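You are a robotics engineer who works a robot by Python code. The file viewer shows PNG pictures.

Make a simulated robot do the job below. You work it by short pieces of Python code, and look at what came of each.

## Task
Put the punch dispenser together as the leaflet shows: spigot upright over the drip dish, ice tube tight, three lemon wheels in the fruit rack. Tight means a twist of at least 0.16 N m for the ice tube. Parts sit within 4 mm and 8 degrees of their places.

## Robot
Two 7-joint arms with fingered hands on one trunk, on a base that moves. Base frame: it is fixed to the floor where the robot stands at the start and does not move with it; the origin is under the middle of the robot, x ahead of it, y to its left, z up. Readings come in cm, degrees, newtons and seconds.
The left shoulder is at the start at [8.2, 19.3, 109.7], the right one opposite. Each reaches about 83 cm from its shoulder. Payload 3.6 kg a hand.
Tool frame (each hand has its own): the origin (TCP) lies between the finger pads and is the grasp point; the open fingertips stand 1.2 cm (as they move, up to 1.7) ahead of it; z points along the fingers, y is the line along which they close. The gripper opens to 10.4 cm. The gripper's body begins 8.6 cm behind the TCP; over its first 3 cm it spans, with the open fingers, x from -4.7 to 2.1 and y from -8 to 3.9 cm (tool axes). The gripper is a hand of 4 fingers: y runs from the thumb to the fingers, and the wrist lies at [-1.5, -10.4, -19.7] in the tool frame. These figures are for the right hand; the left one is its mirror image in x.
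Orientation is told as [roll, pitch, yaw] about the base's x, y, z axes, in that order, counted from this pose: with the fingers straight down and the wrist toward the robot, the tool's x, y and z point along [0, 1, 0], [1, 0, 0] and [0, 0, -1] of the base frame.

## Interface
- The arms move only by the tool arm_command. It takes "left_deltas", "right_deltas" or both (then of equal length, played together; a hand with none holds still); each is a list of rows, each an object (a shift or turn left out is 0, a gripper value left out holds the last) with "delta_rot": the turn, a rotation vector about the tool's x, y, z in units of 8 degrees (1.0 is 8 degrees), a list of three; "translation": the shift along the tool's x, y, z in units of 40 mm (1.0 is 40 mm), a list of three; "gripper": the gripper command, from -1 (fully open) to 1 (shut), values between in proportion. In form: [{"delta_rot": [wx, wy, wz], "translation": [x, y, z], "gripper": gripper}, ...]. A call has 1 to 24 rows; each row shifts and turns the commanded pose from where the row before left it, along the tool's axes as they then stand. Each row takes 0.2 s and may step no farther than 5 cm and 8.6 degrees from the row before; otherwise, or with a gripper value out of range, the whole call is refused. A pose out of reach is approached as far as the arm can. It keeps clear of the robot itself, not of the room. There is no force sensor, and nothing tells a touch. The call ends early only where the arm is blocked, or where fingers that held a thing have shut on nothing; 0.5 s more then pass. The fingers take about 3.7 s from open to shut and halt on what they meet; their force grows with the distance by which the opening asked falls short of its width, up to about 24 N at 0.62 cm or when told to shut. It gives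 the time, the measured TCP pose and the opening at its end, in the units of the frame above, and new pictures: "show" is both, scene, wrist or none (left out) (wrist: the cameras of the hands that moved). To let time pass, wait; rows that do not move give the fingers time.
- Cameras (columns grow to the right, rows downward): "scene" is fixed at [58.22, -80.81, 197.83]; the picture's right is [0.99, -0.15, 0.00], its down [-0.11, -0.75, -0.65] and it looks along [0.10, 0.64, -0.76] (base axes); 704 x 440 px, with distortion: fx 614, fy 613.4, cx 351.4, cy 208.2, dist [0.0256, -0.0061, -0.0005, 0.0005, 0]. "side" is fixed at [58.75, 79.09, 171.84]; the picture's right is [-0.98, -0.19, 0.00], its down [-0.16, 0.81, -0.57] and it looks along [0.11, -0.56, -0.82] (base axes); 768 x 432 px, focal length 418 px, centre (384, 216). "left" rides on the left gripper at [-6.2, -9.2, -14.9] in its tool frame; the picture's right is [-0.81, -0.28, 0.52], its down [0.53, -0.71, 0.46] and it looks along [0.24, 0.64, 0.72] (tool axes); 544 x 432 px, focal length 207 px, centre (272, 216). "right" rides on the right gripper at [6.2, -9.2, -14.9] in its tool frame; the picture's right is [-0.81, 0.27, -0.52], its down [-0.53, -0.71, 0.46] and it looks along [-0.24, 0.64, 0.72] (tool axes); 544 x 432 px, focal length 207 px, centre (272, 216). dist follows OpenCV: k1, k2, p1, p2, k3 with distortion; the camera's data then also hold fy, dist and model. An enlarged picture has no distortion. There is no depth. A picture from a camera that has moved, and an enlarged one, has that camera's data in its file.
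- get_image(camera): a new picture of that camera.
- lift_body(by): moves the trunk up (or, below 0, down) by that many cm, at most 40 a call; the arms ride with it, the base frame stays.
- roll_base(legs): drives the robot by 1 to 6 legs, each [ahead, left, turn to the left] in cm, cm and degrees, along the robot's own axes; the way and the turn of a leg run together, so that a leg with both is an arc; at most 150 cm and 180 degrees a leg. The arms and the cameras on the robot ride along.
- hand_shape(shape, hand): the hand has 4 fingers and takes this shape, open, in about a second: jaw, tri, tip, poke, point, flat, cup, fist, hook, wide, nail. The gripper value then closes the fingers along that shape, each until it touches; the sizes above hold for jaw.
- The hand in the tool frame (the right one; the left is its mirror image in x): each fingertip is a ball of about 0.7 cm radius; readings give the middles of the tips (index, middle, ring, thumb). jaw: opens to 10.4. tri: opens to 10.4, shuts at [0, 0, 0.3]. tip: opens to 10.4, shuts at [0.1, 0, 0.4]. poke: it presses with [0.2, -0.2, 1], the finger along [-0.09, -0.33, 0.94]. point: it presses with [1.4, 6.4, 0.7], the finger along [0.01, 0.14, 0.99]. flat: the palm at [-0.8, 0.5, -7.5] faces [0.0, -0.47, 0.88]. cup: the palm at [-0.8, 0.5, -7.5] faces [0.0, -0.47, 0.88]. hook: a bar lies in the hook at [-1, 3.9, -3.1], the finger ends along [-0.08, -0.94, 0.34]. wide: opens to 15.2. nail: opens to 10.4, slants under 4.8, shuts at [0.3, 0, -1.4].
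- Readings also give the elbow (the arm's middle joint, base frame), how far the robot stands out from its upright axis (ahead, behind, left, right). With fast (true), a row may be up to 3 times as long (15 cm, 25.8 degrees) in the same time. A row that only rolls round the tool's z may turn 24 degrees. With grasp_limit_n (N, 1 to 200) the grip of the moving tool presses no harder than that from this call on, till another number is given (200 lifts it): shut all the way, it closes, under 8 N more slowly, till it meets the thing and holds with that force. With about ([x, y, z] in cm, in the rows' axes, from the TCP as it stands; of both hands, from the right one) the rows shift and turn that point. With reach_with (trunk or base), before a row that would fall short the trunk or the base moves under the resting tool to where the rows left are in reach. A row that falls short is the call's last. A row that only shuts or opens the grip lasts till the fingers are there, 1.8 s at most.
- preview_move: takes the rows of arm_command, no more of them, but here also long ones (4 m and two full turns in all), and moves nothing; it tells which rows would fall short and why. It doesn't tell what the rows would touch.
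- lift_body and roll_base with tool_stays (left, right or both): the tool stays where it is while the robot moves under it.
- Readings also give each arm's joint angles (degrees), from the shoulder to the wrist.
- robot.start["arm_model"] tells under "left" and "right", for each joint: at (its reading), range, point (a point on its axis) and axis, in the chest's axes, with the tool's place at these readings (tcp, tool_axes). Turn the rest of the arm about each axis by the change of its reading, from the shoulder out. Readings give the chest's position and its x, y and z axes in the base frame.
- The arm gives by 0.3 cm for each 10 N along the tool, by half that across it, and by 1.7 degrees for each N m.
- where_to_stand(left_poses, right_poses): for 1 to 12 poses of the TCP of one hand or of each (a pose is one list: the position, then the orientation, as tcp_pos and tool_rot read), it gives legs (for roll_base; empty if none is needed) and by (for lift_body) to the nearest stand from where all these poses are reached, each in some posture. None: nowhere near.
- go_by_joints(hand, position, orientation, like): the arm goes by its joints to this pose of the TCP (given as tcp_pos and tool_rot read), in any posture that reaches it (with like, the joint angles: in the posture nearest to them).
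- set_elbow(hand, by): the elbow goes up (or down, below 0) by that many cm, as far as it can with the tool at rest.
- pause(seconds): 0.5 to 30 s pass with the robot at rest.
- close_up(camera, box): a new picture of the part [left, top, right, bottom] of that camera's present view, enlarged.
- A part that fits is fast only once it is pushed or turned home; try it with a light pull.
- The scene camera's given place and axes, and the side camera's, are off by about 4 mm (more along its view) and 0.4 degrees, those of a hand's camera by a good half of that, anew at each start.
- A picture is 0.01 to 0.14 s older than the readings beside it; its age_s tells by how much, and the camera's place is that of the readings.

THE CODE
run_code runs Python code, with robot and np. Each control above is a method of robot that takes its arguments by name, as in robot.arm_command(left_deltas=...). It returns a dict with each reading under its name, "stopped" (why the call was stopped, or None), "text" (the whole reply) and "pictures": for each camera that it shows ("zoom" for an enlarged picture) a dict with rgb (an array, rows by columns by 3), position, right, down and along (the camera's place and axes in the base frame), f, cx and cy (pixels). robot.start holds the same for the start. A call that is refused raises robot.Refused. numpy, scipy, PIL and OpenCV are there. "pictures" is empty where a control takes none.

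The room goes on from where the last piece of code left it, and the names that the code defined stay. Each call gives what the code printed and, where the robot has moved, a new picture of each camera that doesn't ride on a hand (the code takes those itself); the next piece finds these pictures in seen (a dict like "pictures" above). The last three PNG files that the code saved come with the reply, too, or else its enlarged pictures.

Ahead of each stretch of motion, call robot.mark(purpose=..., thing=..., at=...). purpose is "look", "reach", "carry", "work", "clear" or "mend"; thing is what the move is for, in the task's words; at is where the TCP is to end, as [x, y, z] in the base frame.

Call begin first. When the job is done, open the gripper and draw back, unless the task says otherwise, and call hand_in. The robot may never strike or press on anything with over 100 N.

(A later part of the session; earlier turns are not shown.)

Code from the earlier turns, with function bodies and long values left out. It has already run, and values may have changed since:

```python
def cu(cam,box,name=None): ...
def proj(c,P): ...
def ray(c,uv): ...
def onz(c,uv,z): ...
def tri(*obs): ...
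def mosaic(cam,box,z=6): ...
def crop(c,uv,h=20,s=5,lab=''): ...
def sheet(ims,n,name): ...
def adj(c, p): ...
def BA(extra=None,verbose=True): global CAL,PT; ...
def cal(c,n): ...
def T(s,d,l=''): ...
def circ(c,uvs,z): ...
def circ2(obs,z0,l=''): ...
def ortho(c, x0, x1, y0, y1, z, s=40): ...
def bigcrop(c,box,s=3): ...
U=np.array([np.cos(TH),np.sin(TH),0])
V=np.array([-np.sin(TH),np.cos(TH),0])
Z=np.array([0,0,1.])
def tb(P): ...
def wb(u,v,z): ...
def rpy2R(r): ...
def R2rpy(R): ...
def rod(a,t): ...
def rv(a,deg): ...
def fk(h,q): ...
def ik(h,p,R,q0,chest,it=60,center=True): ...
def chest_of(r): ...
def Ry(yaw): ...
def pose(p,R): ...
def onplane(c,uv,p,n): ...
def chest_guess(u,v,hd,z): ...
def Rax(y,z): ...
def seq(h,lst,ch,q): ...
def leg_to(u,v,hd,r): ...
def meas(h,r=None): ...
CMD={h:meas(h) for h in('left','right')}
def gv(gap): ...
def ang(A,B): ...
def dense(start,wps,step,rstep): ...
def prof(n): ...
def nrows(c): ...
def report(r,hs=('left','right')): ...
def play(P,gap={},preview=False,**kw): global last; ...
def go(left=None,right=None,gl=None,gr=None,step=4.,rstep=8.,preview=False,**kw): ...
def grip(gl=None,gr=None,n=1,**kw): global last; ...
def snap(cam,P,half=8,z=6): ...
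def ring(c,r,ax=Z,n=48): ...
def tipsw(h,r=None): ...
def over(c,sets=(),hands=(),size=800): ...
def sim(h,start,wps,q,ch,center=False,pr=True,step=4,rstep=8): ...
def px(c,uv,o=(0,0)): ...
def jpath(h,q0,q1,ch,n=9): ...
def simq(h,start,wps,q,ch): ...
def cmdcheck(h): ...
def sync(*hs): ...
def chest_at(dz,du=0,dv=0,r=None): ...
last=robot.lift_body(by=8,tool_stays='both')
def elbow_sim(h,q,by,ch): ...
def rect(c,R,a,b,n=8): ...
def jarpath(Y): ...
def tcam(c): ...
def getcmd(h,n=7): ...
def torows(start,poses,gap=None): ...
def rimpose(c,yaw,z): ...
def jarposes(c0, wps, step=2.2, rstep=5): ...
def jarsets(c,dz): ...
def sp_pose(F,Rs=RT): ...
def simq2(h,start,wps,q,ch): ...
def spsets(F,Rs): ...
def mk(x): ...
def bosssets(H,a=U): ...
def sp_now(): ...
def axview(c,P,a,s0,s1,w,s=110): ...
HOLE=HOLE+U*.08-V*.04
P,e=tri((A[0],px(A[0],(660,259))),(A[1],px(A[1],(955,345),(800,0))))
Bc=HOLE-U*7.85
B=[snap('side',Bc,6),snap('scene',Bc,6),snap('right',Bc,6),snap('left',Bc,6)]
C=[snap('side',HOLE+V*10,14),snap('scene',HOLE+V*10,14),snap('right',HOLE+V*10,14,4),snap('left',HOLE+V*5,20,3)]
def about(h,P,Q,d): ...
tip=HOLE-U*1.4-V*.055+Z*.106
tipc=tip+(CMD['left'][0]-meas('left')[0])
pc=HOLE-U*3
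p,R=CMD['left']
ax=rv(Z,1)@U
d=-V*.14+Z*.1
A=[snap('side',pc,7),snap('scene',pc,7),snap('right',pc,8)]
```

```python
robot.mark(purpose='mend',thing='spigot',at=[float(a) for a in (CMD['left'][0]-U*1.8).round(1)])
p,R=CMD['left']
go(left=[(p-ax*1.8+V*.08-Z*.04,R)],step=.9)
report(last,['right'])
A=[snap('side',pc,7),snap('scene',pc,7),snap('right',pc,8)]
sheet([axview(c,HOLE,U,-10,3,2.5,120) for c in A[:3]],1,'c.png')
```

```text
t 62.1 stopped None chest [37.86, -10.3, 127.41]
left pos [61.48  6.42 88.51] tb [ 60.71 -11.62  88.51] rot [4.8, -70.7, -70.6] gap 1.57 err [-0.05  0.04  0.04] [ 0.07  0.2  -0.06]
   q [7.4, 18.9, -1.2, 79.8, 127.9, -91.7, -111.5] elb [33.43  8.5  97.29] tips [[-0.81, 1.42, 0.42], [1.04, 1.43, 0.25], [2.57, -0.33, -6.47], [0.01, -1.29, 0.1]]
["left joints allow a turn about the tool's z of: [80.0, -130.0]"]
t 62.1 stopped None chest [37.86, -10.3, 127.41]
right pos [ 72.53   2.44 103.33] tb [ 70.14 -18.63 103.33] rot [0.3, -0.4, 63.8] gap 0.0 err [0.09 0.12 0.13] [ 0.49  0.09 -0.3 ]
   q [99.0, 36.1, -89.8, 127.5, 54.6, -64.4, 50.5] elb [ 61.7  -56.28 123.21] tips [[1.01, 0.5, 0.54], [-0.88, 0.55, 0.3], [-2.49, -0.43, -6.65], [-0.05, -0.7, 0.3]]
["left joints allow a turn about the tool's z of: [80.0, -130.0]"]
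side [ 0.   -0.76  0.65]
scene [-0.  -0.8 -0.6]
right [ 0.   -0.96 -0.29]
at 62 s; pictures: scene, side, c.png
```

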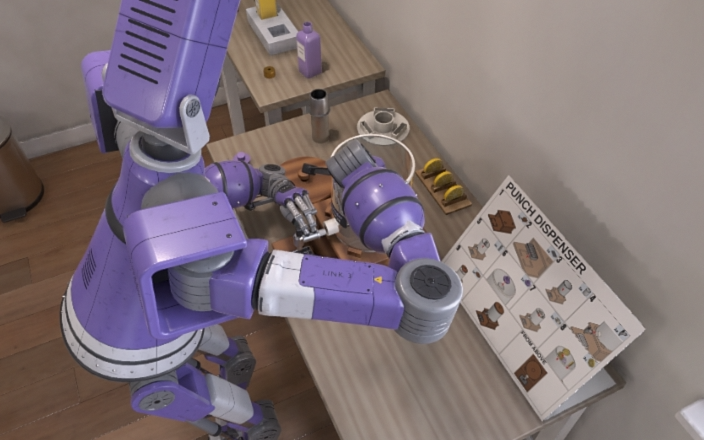

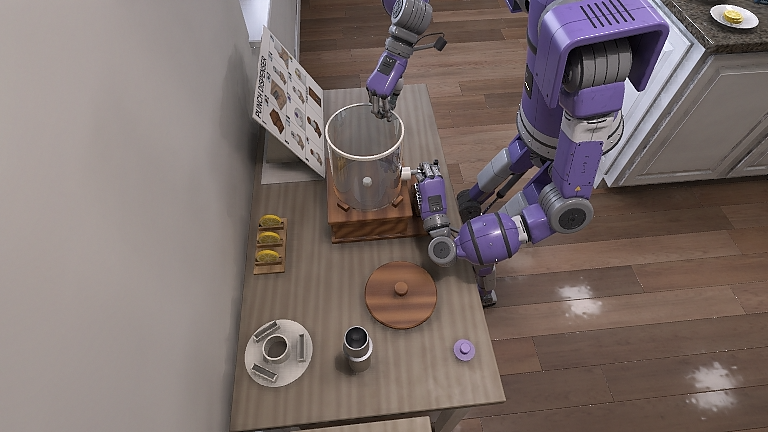

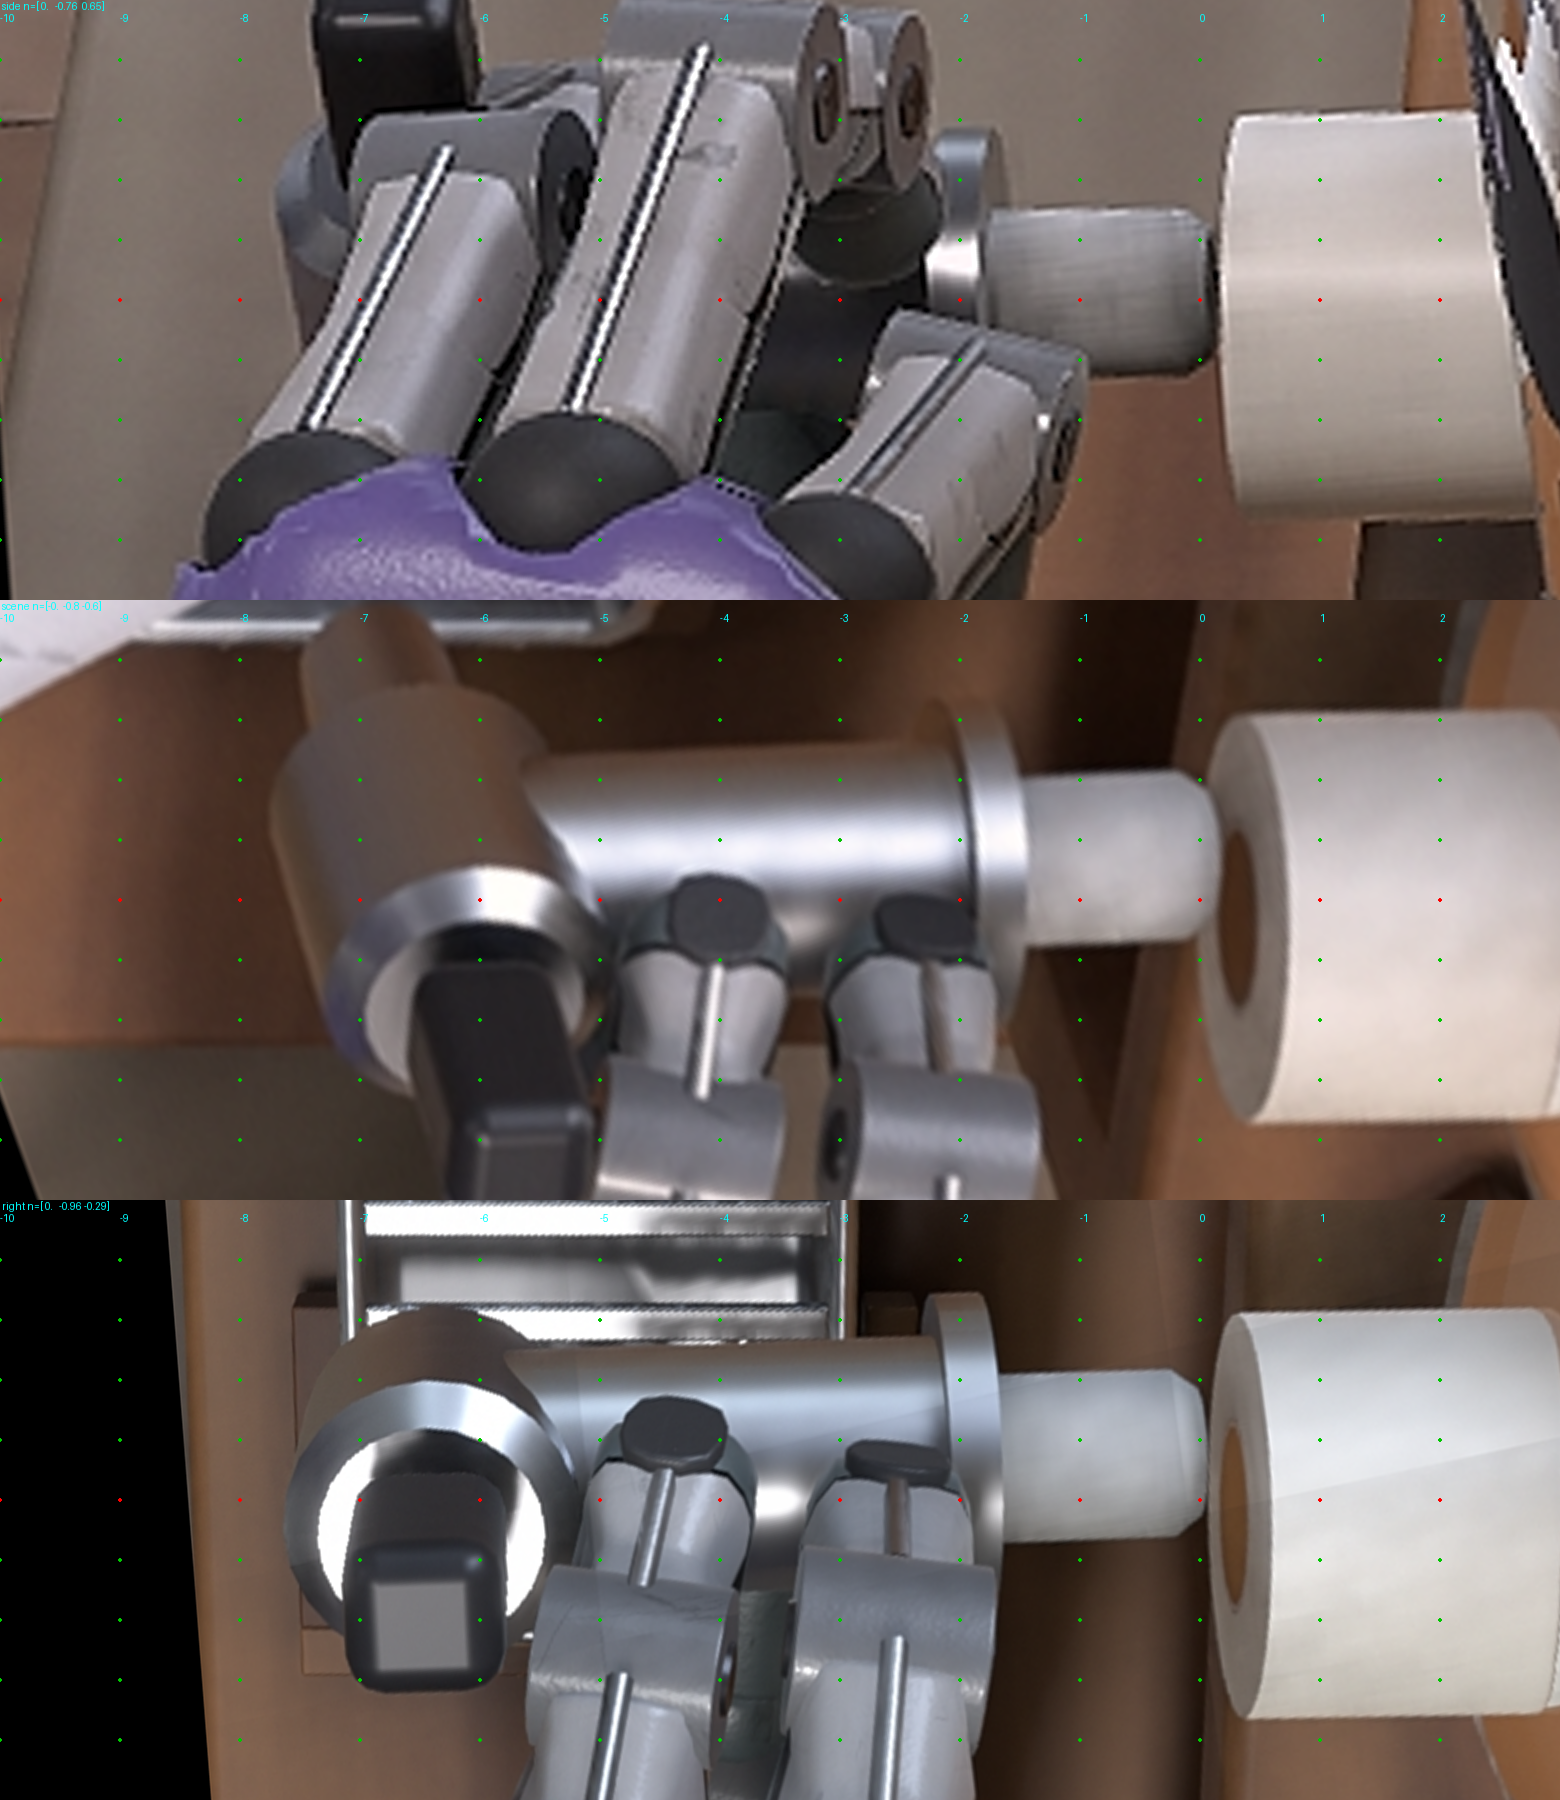

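```python
tipc=HOLE+U*.07-V*.35-Z*.25+(CMD['left'][0]-meas('left')[0])
play({'left':[about('left',tipc,rv(Z,1.2)@rv(V,-1.3),V*.52+Z*.26)]},grasp_limit_n=11)
A=[snap('side',pc,7),snap('scene',pc,7),snap('right',pc,8)]
sheet([axview(c,HOLE,U,-10,3,2.5,120) for c in A[:3]],1,'c.png')
```

```text
t 62.8 stopped None chest [37.87, -10.3, 127.41]
left pos [61.37  6.72 88.61] tb [ 60.69 -11.3   88.61] rot [9.5, -70.9, -73.9] gap 1.66 err [-0.01 -0.08 -0.03] [-0.04 -0.09 -0.12]
   q [6.6, 19.0, -0.2, 80.4, 128.3, -92.0, -112.9] elb [32.97  8.48 97.27] tips [[-0.91, 1.56, 0.23], [0.95, 1.37, 0.29], [2.57, -0.33, -6.47], [0.01, -1.29, 0.1]]
["left joints allow a turn about the tool's z of: [80.0, -130.0]"]
side [ 0.   -0.76  0.65]
scene [-0.  -0.8 -0.6]
right [ 0.   -0.96 -0.29]
at 63 s; pictures: scene, side, c.png
```

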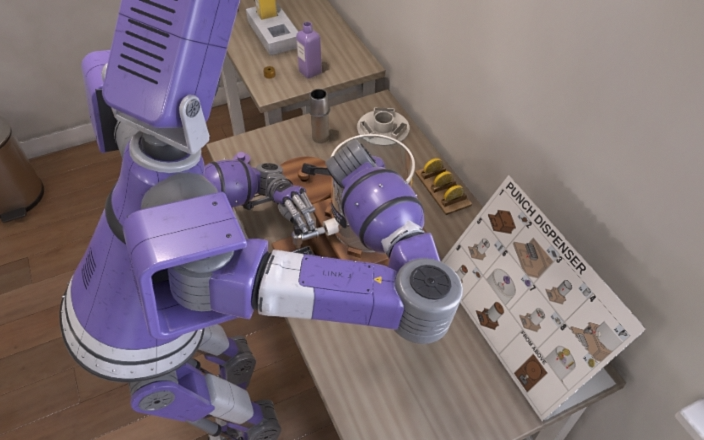

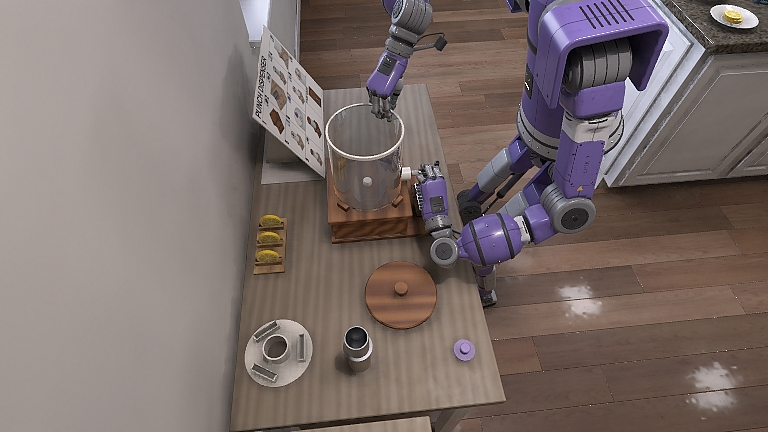

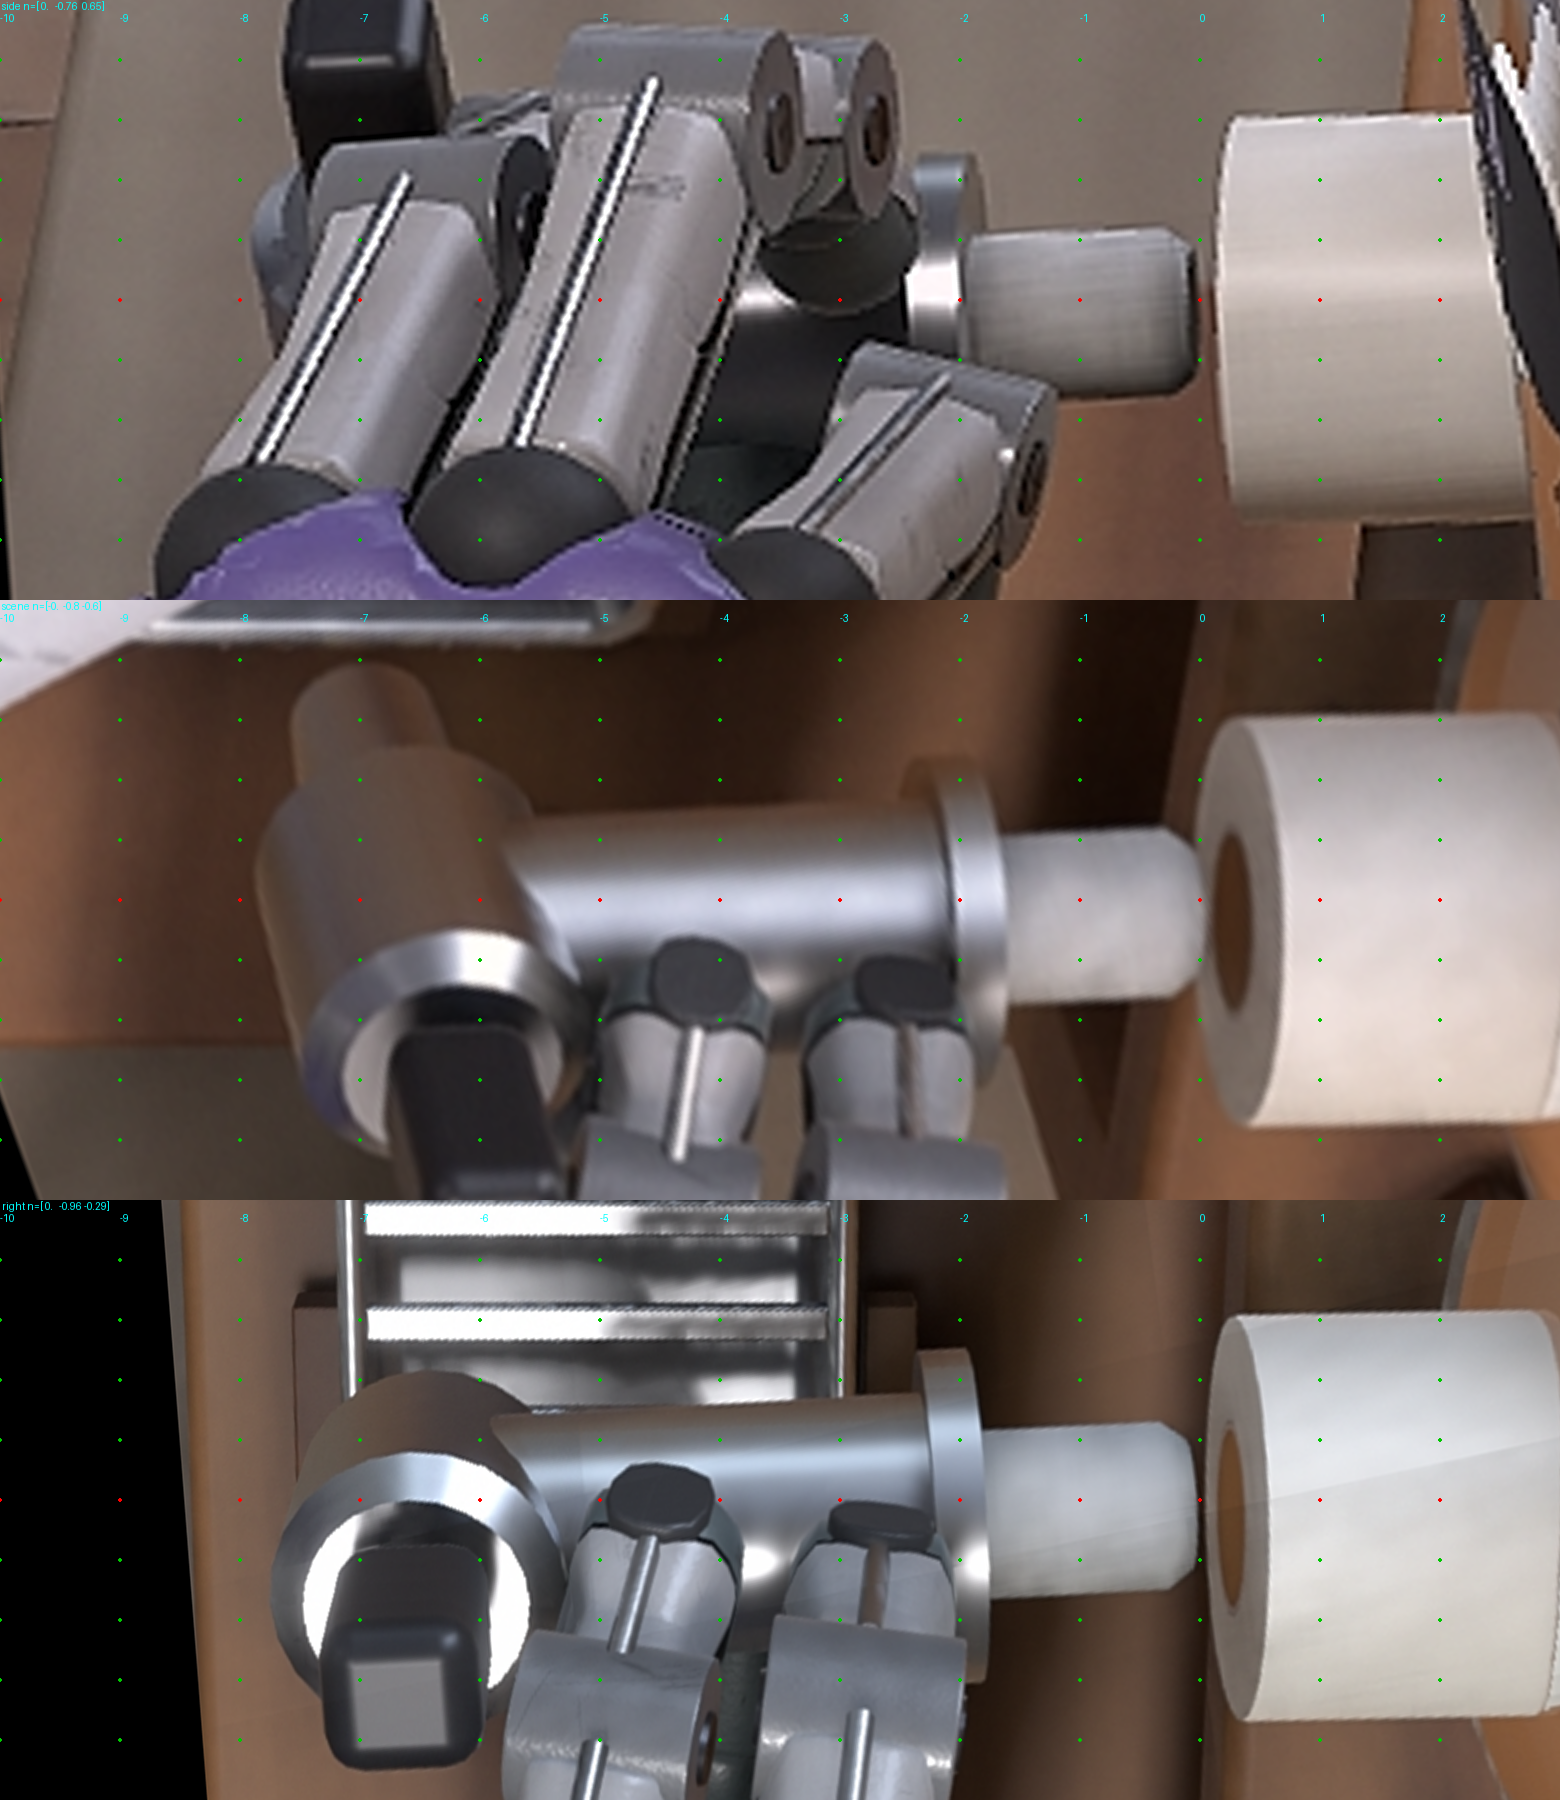

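```python
robot.mark(purpose='work',thing='spigot',at=[float(a) for a in (CMD['left'][0]+U*2.3).round(1)])
tipc=HOLE+V*.05+(CMD['left'][0]-meas('left')[0])
p,R=about('left',tipc,rv(Z,2.3),V*.16+Z*.02)
play({'left':[(p+U*a,R) for a in(.08,.35,.75,1.2)]})
A=[snap('side',pc,7),snap('scene',pc,7),snap('right',pc,8)]
sheet([axview(c,HOLE,U,-10,3,2.5,120) for c in A[:3]],1,'c.png')
```

```text
t 63.9 stopped None chest [37.87, -10.29, 127.41]
left pos [62.32  7.1  88.55] tb [ 61.71 -11.22  88.55] rot [9.7, -70.9, -72.1] gap 1.56 err [-0.18 -0.04 -0.11] [-0.02 -0.16 -0.43]
   q [7.2, 18.2, 0.4, 79.8, 128.1, -90.8, -113.1] elb [33.26  8.35 97.12] tips [[-0.93, 1.51, 0.43], [0.82, 1.41, 0.3], [2.57, -0.33, -6.47], [-0.11, -1.4, 0.13]]
["left joints allow a turn about the tool's z of: [80.0, -130.0]"]
side [ 0.   -0.76  0.65]
scene [-0.  -0.8 -0.6]
right [-0.   -0.96 -0.29]
at 64 s; pictures: scene, side, c.png
```

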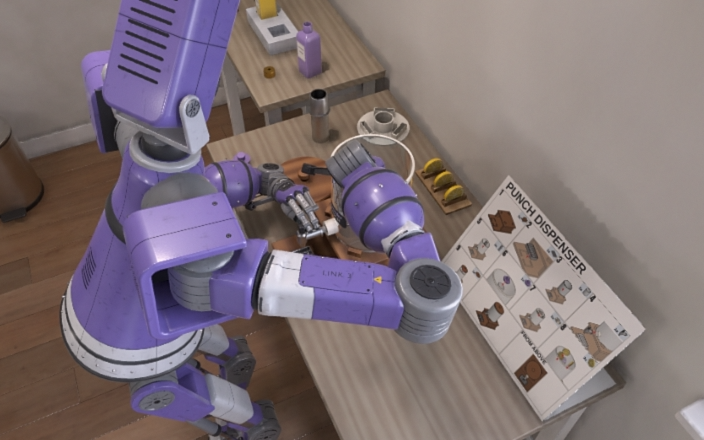

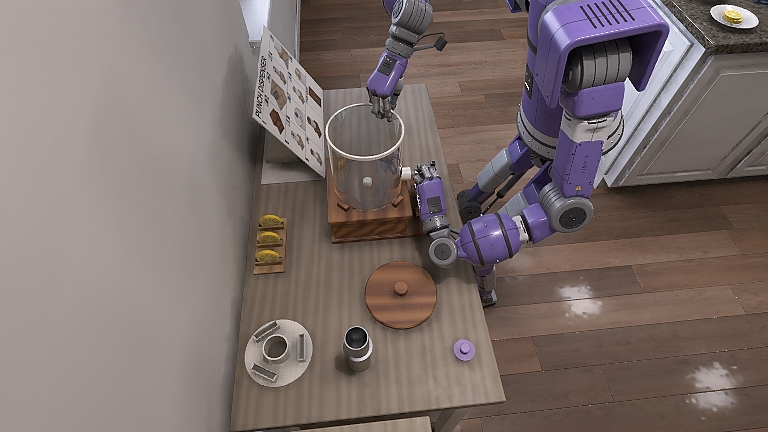

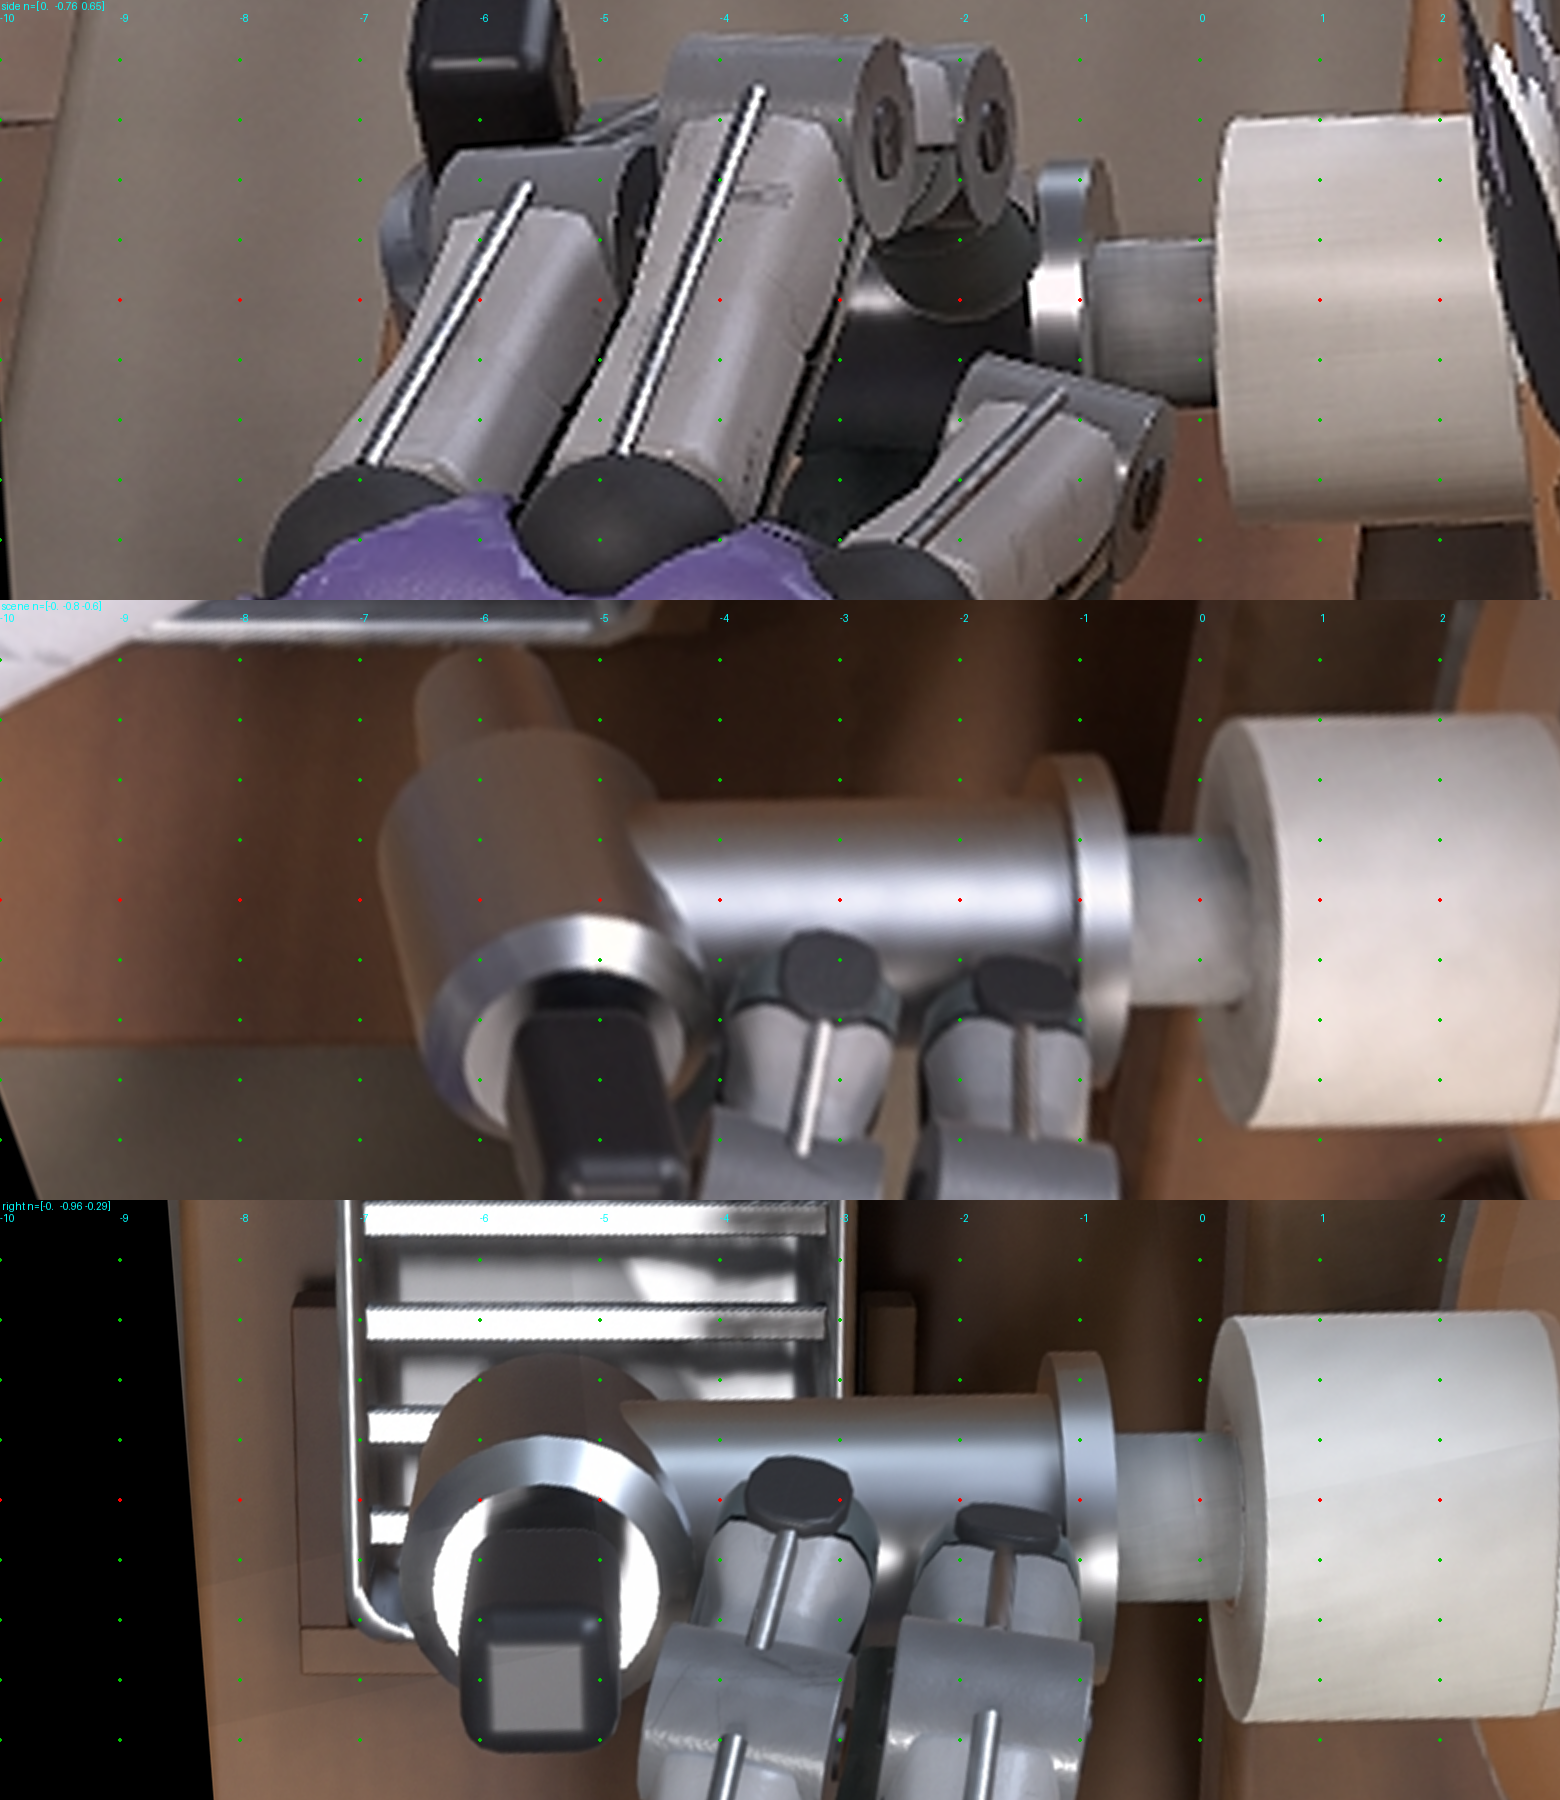

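```python
tipc=HOLE+V*.2
p,R=about('left',tipc,rv(U,1.8),-V*.03)
play({'left':[(p+U*a,R) for a in(.4,.8,1.15,1.45,1.7)]},grasp_limit_n=14)
report(last,['right'])
A=[snap('side',pc,7),snap('scene',pc,7),snap('right',pc,8)]
sheet([axview(c,HOLE,U,-10,3,2.5,120) for c in A[:3]],1,'c.png')
```

```text
t 65.2 stopped None chest [37.7, -10.4, 127.52]
left pos [63.47  7.48 88.66] tb [ 62.92 -11.18  88.66] rot [9.2, -69.2, -71.7] gap 1.39 err [-0.67 -0.12 -0.02] [-0.18  0.03 -0.5 ]
   q [9.2, 18.6, 0.1, 79.6, 126.7, -89.6, -111.7] elb [34.04  8.34 97.16] tips [[-0.93, 1.51, 0.43], [0.74, 1.32, 0.31], [2.57, -0.33, -6.47], [-0.09, -1.3, 0.15]]
["left joints allow a turn about the tool's z of: [80.0, -130.0]"]
t 65.2 stopped None chest [37.7, -10.4, 127.52]
right pos [ 72.51   2.47 103.34] tb [ 70.13 -18.59 103.34] rot [-0.1, -0.3, 63.7] gap 0.0 err [0.07 0.15 0.14] [ 0.23 -0.22 -0.4 ]
   q [99.1, 36.1, -89.8, 127.4, 54.5, -64.4, 50.4] elb [ 61.7  -56.28 123.21] tips [[1.01, 0.5, 0.54], [-0.78, 0.6, 0.36], [-2.49, -0.43, -6.65], [-0.05, -0.7, 0.3]]
["left joints allow a turn about the tool's z of: [80.0, -130.0]"]
side [ 0.   -0.76  0.65]
scene [-0.  -0.8 -0.6]
right [ 0.   -0.96 -0.29]
at 65 s; pictures: scene, side, c.png
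```

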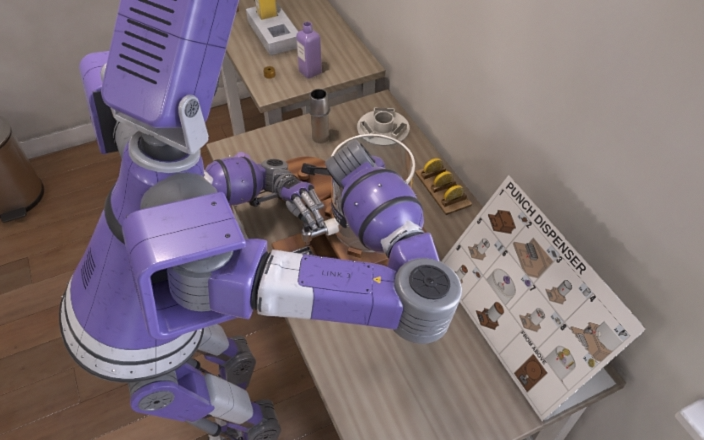

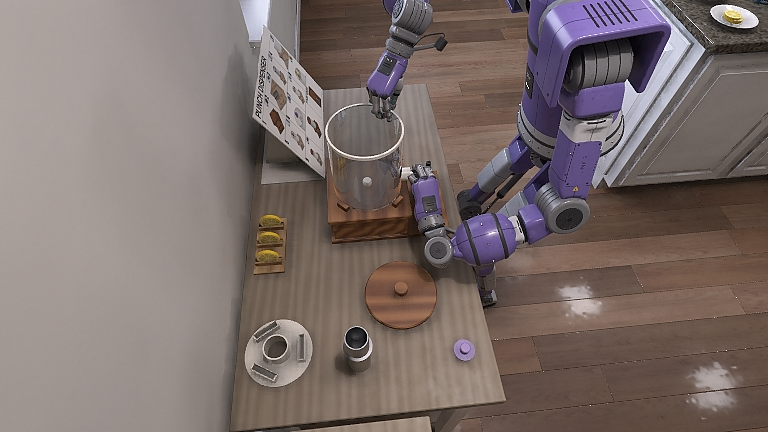

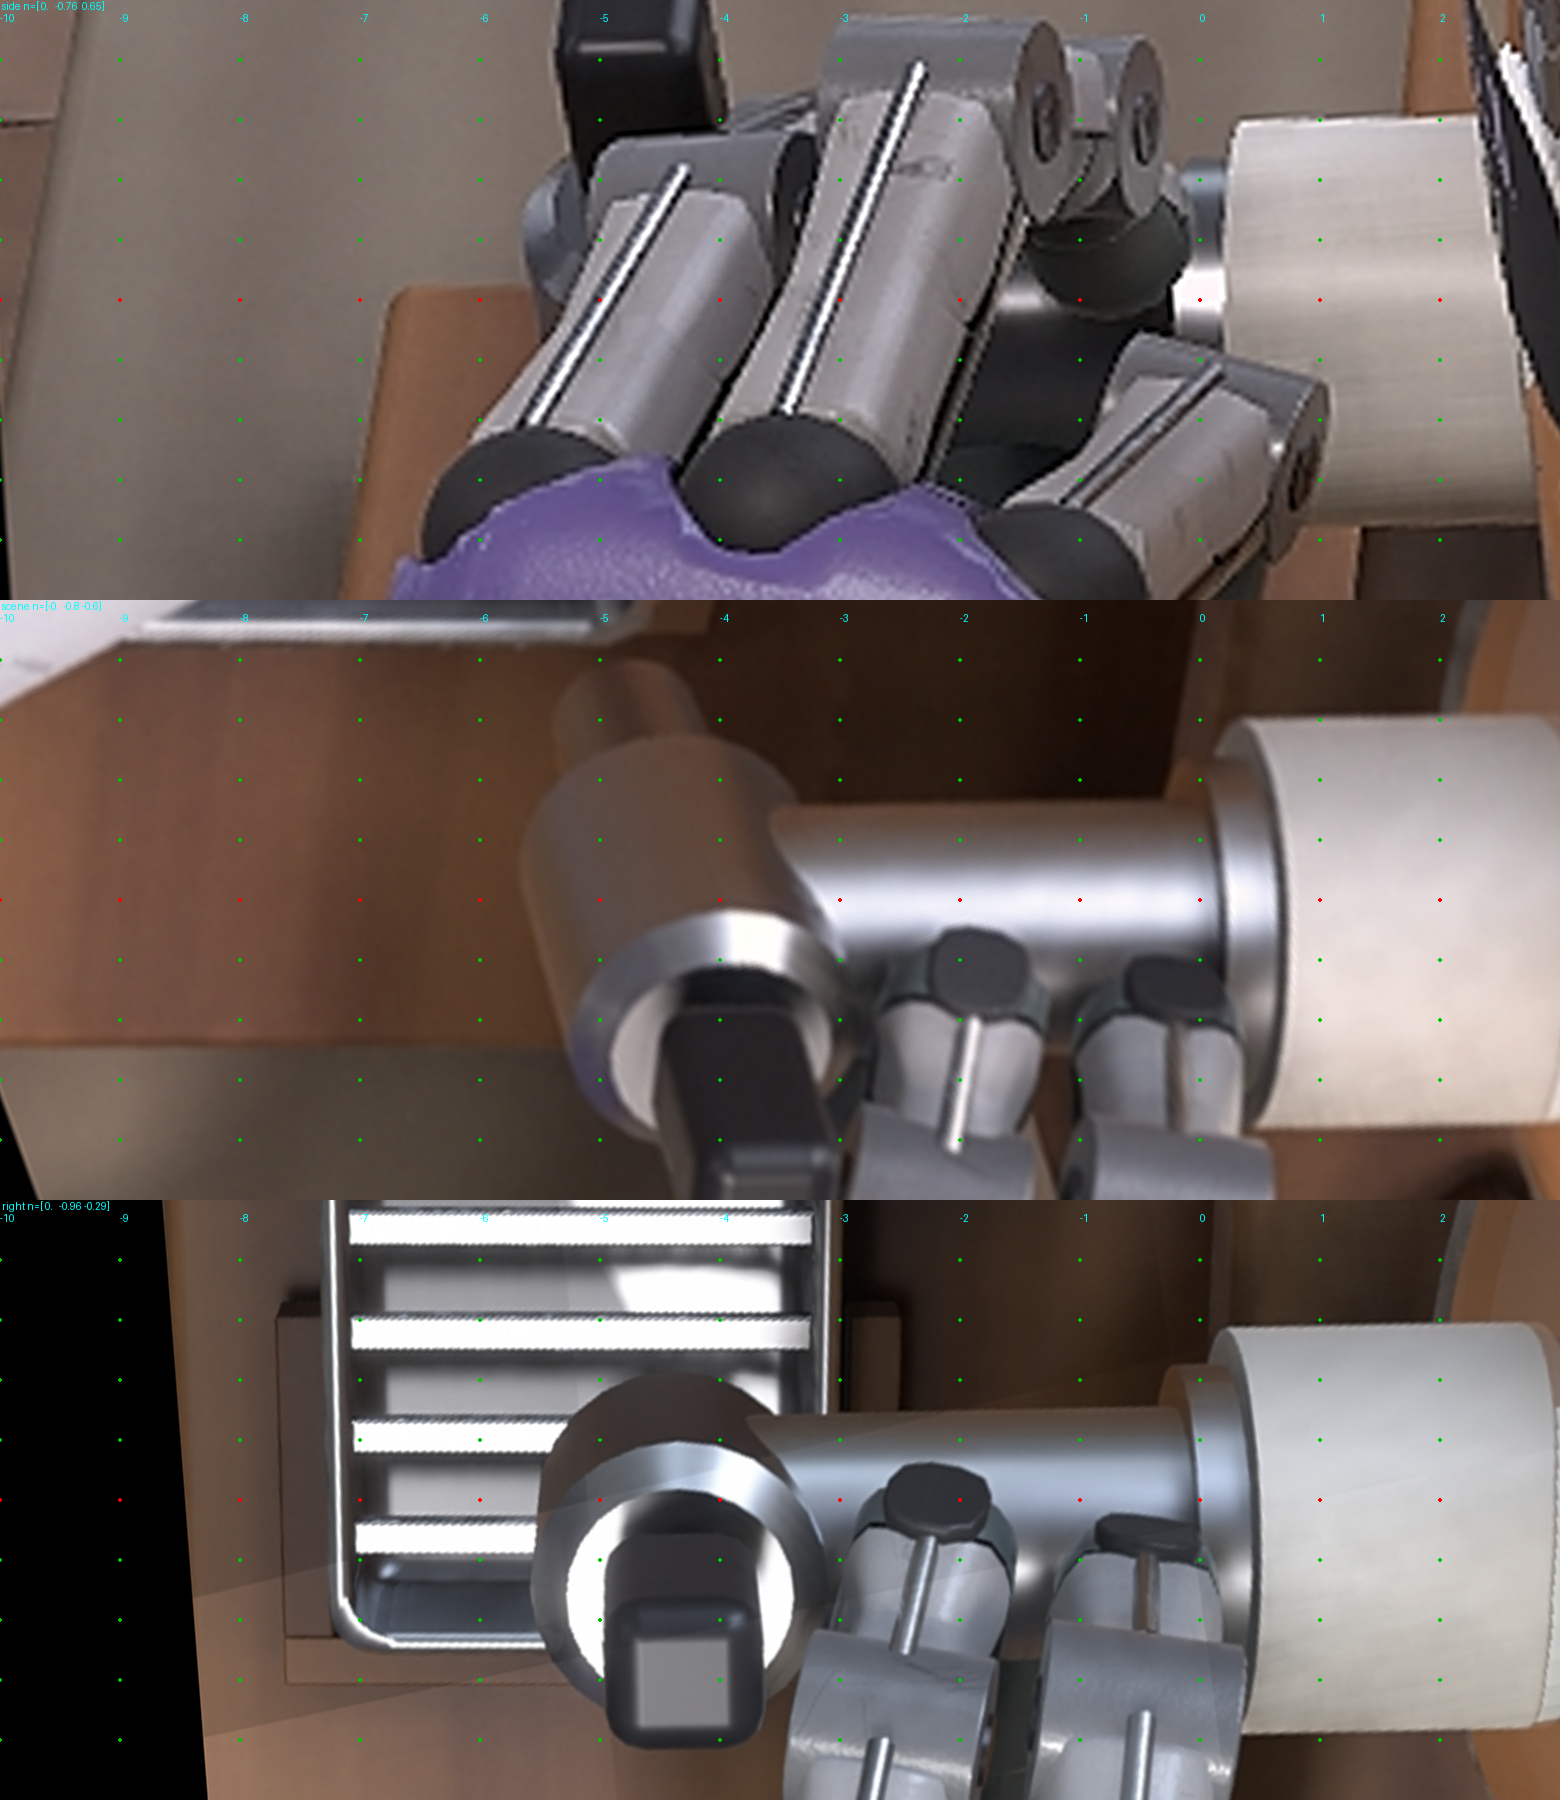

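```python
p,R=CMD['left'];pr,Rr=CMD['right']
play({'left':[(p-U*a,R) for a in(.5,.9,1.25)],'right':[(pr-U*a,Rr) for a in(0,.05,.15)]})
A=[snap('side',pc,7),snap('scene',pc,7),snap('right',pc,8)]
sheet([axview(c,HOLE,U,-10,3,2.5,120) for c in A[:3]],1,'c.png')
```

```text
t 66.2 stopped None chest [37.94, -10.28, 127.51]
left pos [62.93  7.11 88.68] tb [ 62.3  -11.38  88.68] rot [9.3, -69.1, -71.5] gap 1.39 err [-0.01 -0.12 -0.  ] [-0.08  0.03 -0.21]
   q [7.5, 18.4, 0.5, 81.2, 126.6, -89.0, -111.9] elb [33.44  8.36 97.43] tips [[-0.93, 1.51, 0.43], [0.94, 1.31, 0.38], [2.57, -0.33, -6.47], [0.01, -1.3, 0.23]]
right pos [ 72.3    2.5  103.46] tb [ 69.94 -18.5  103.46] rot [0.1, -0.4, 63.8] gap 0.0 err [0.   0.23 0.26] [ 0.4  -0.09 -0.3 ]
   q [99.0, 36.3, -89.8, 127.9, 54.4, -64.5, 50.7] elb [ 61.69 -56.49 123.38] tips [[0.86, 0.54, 0.55], [-0.85, 0.57, 0.36], [-2.49, -0.43, -6.65], [0.0, -0.85, 0.31]]
["left joints allow a turn about the tool's z of: [90.0, -130.0]", "right joints allow a turn about the tool's z of: [120.0, -210.0]"]
side [ 0.   -0.76  0.65]
scene [-0.  -0.8 -0.6]
right [-0.   -0.96 -0.29]
at 66 s; pictures: scene, side, c.png
```

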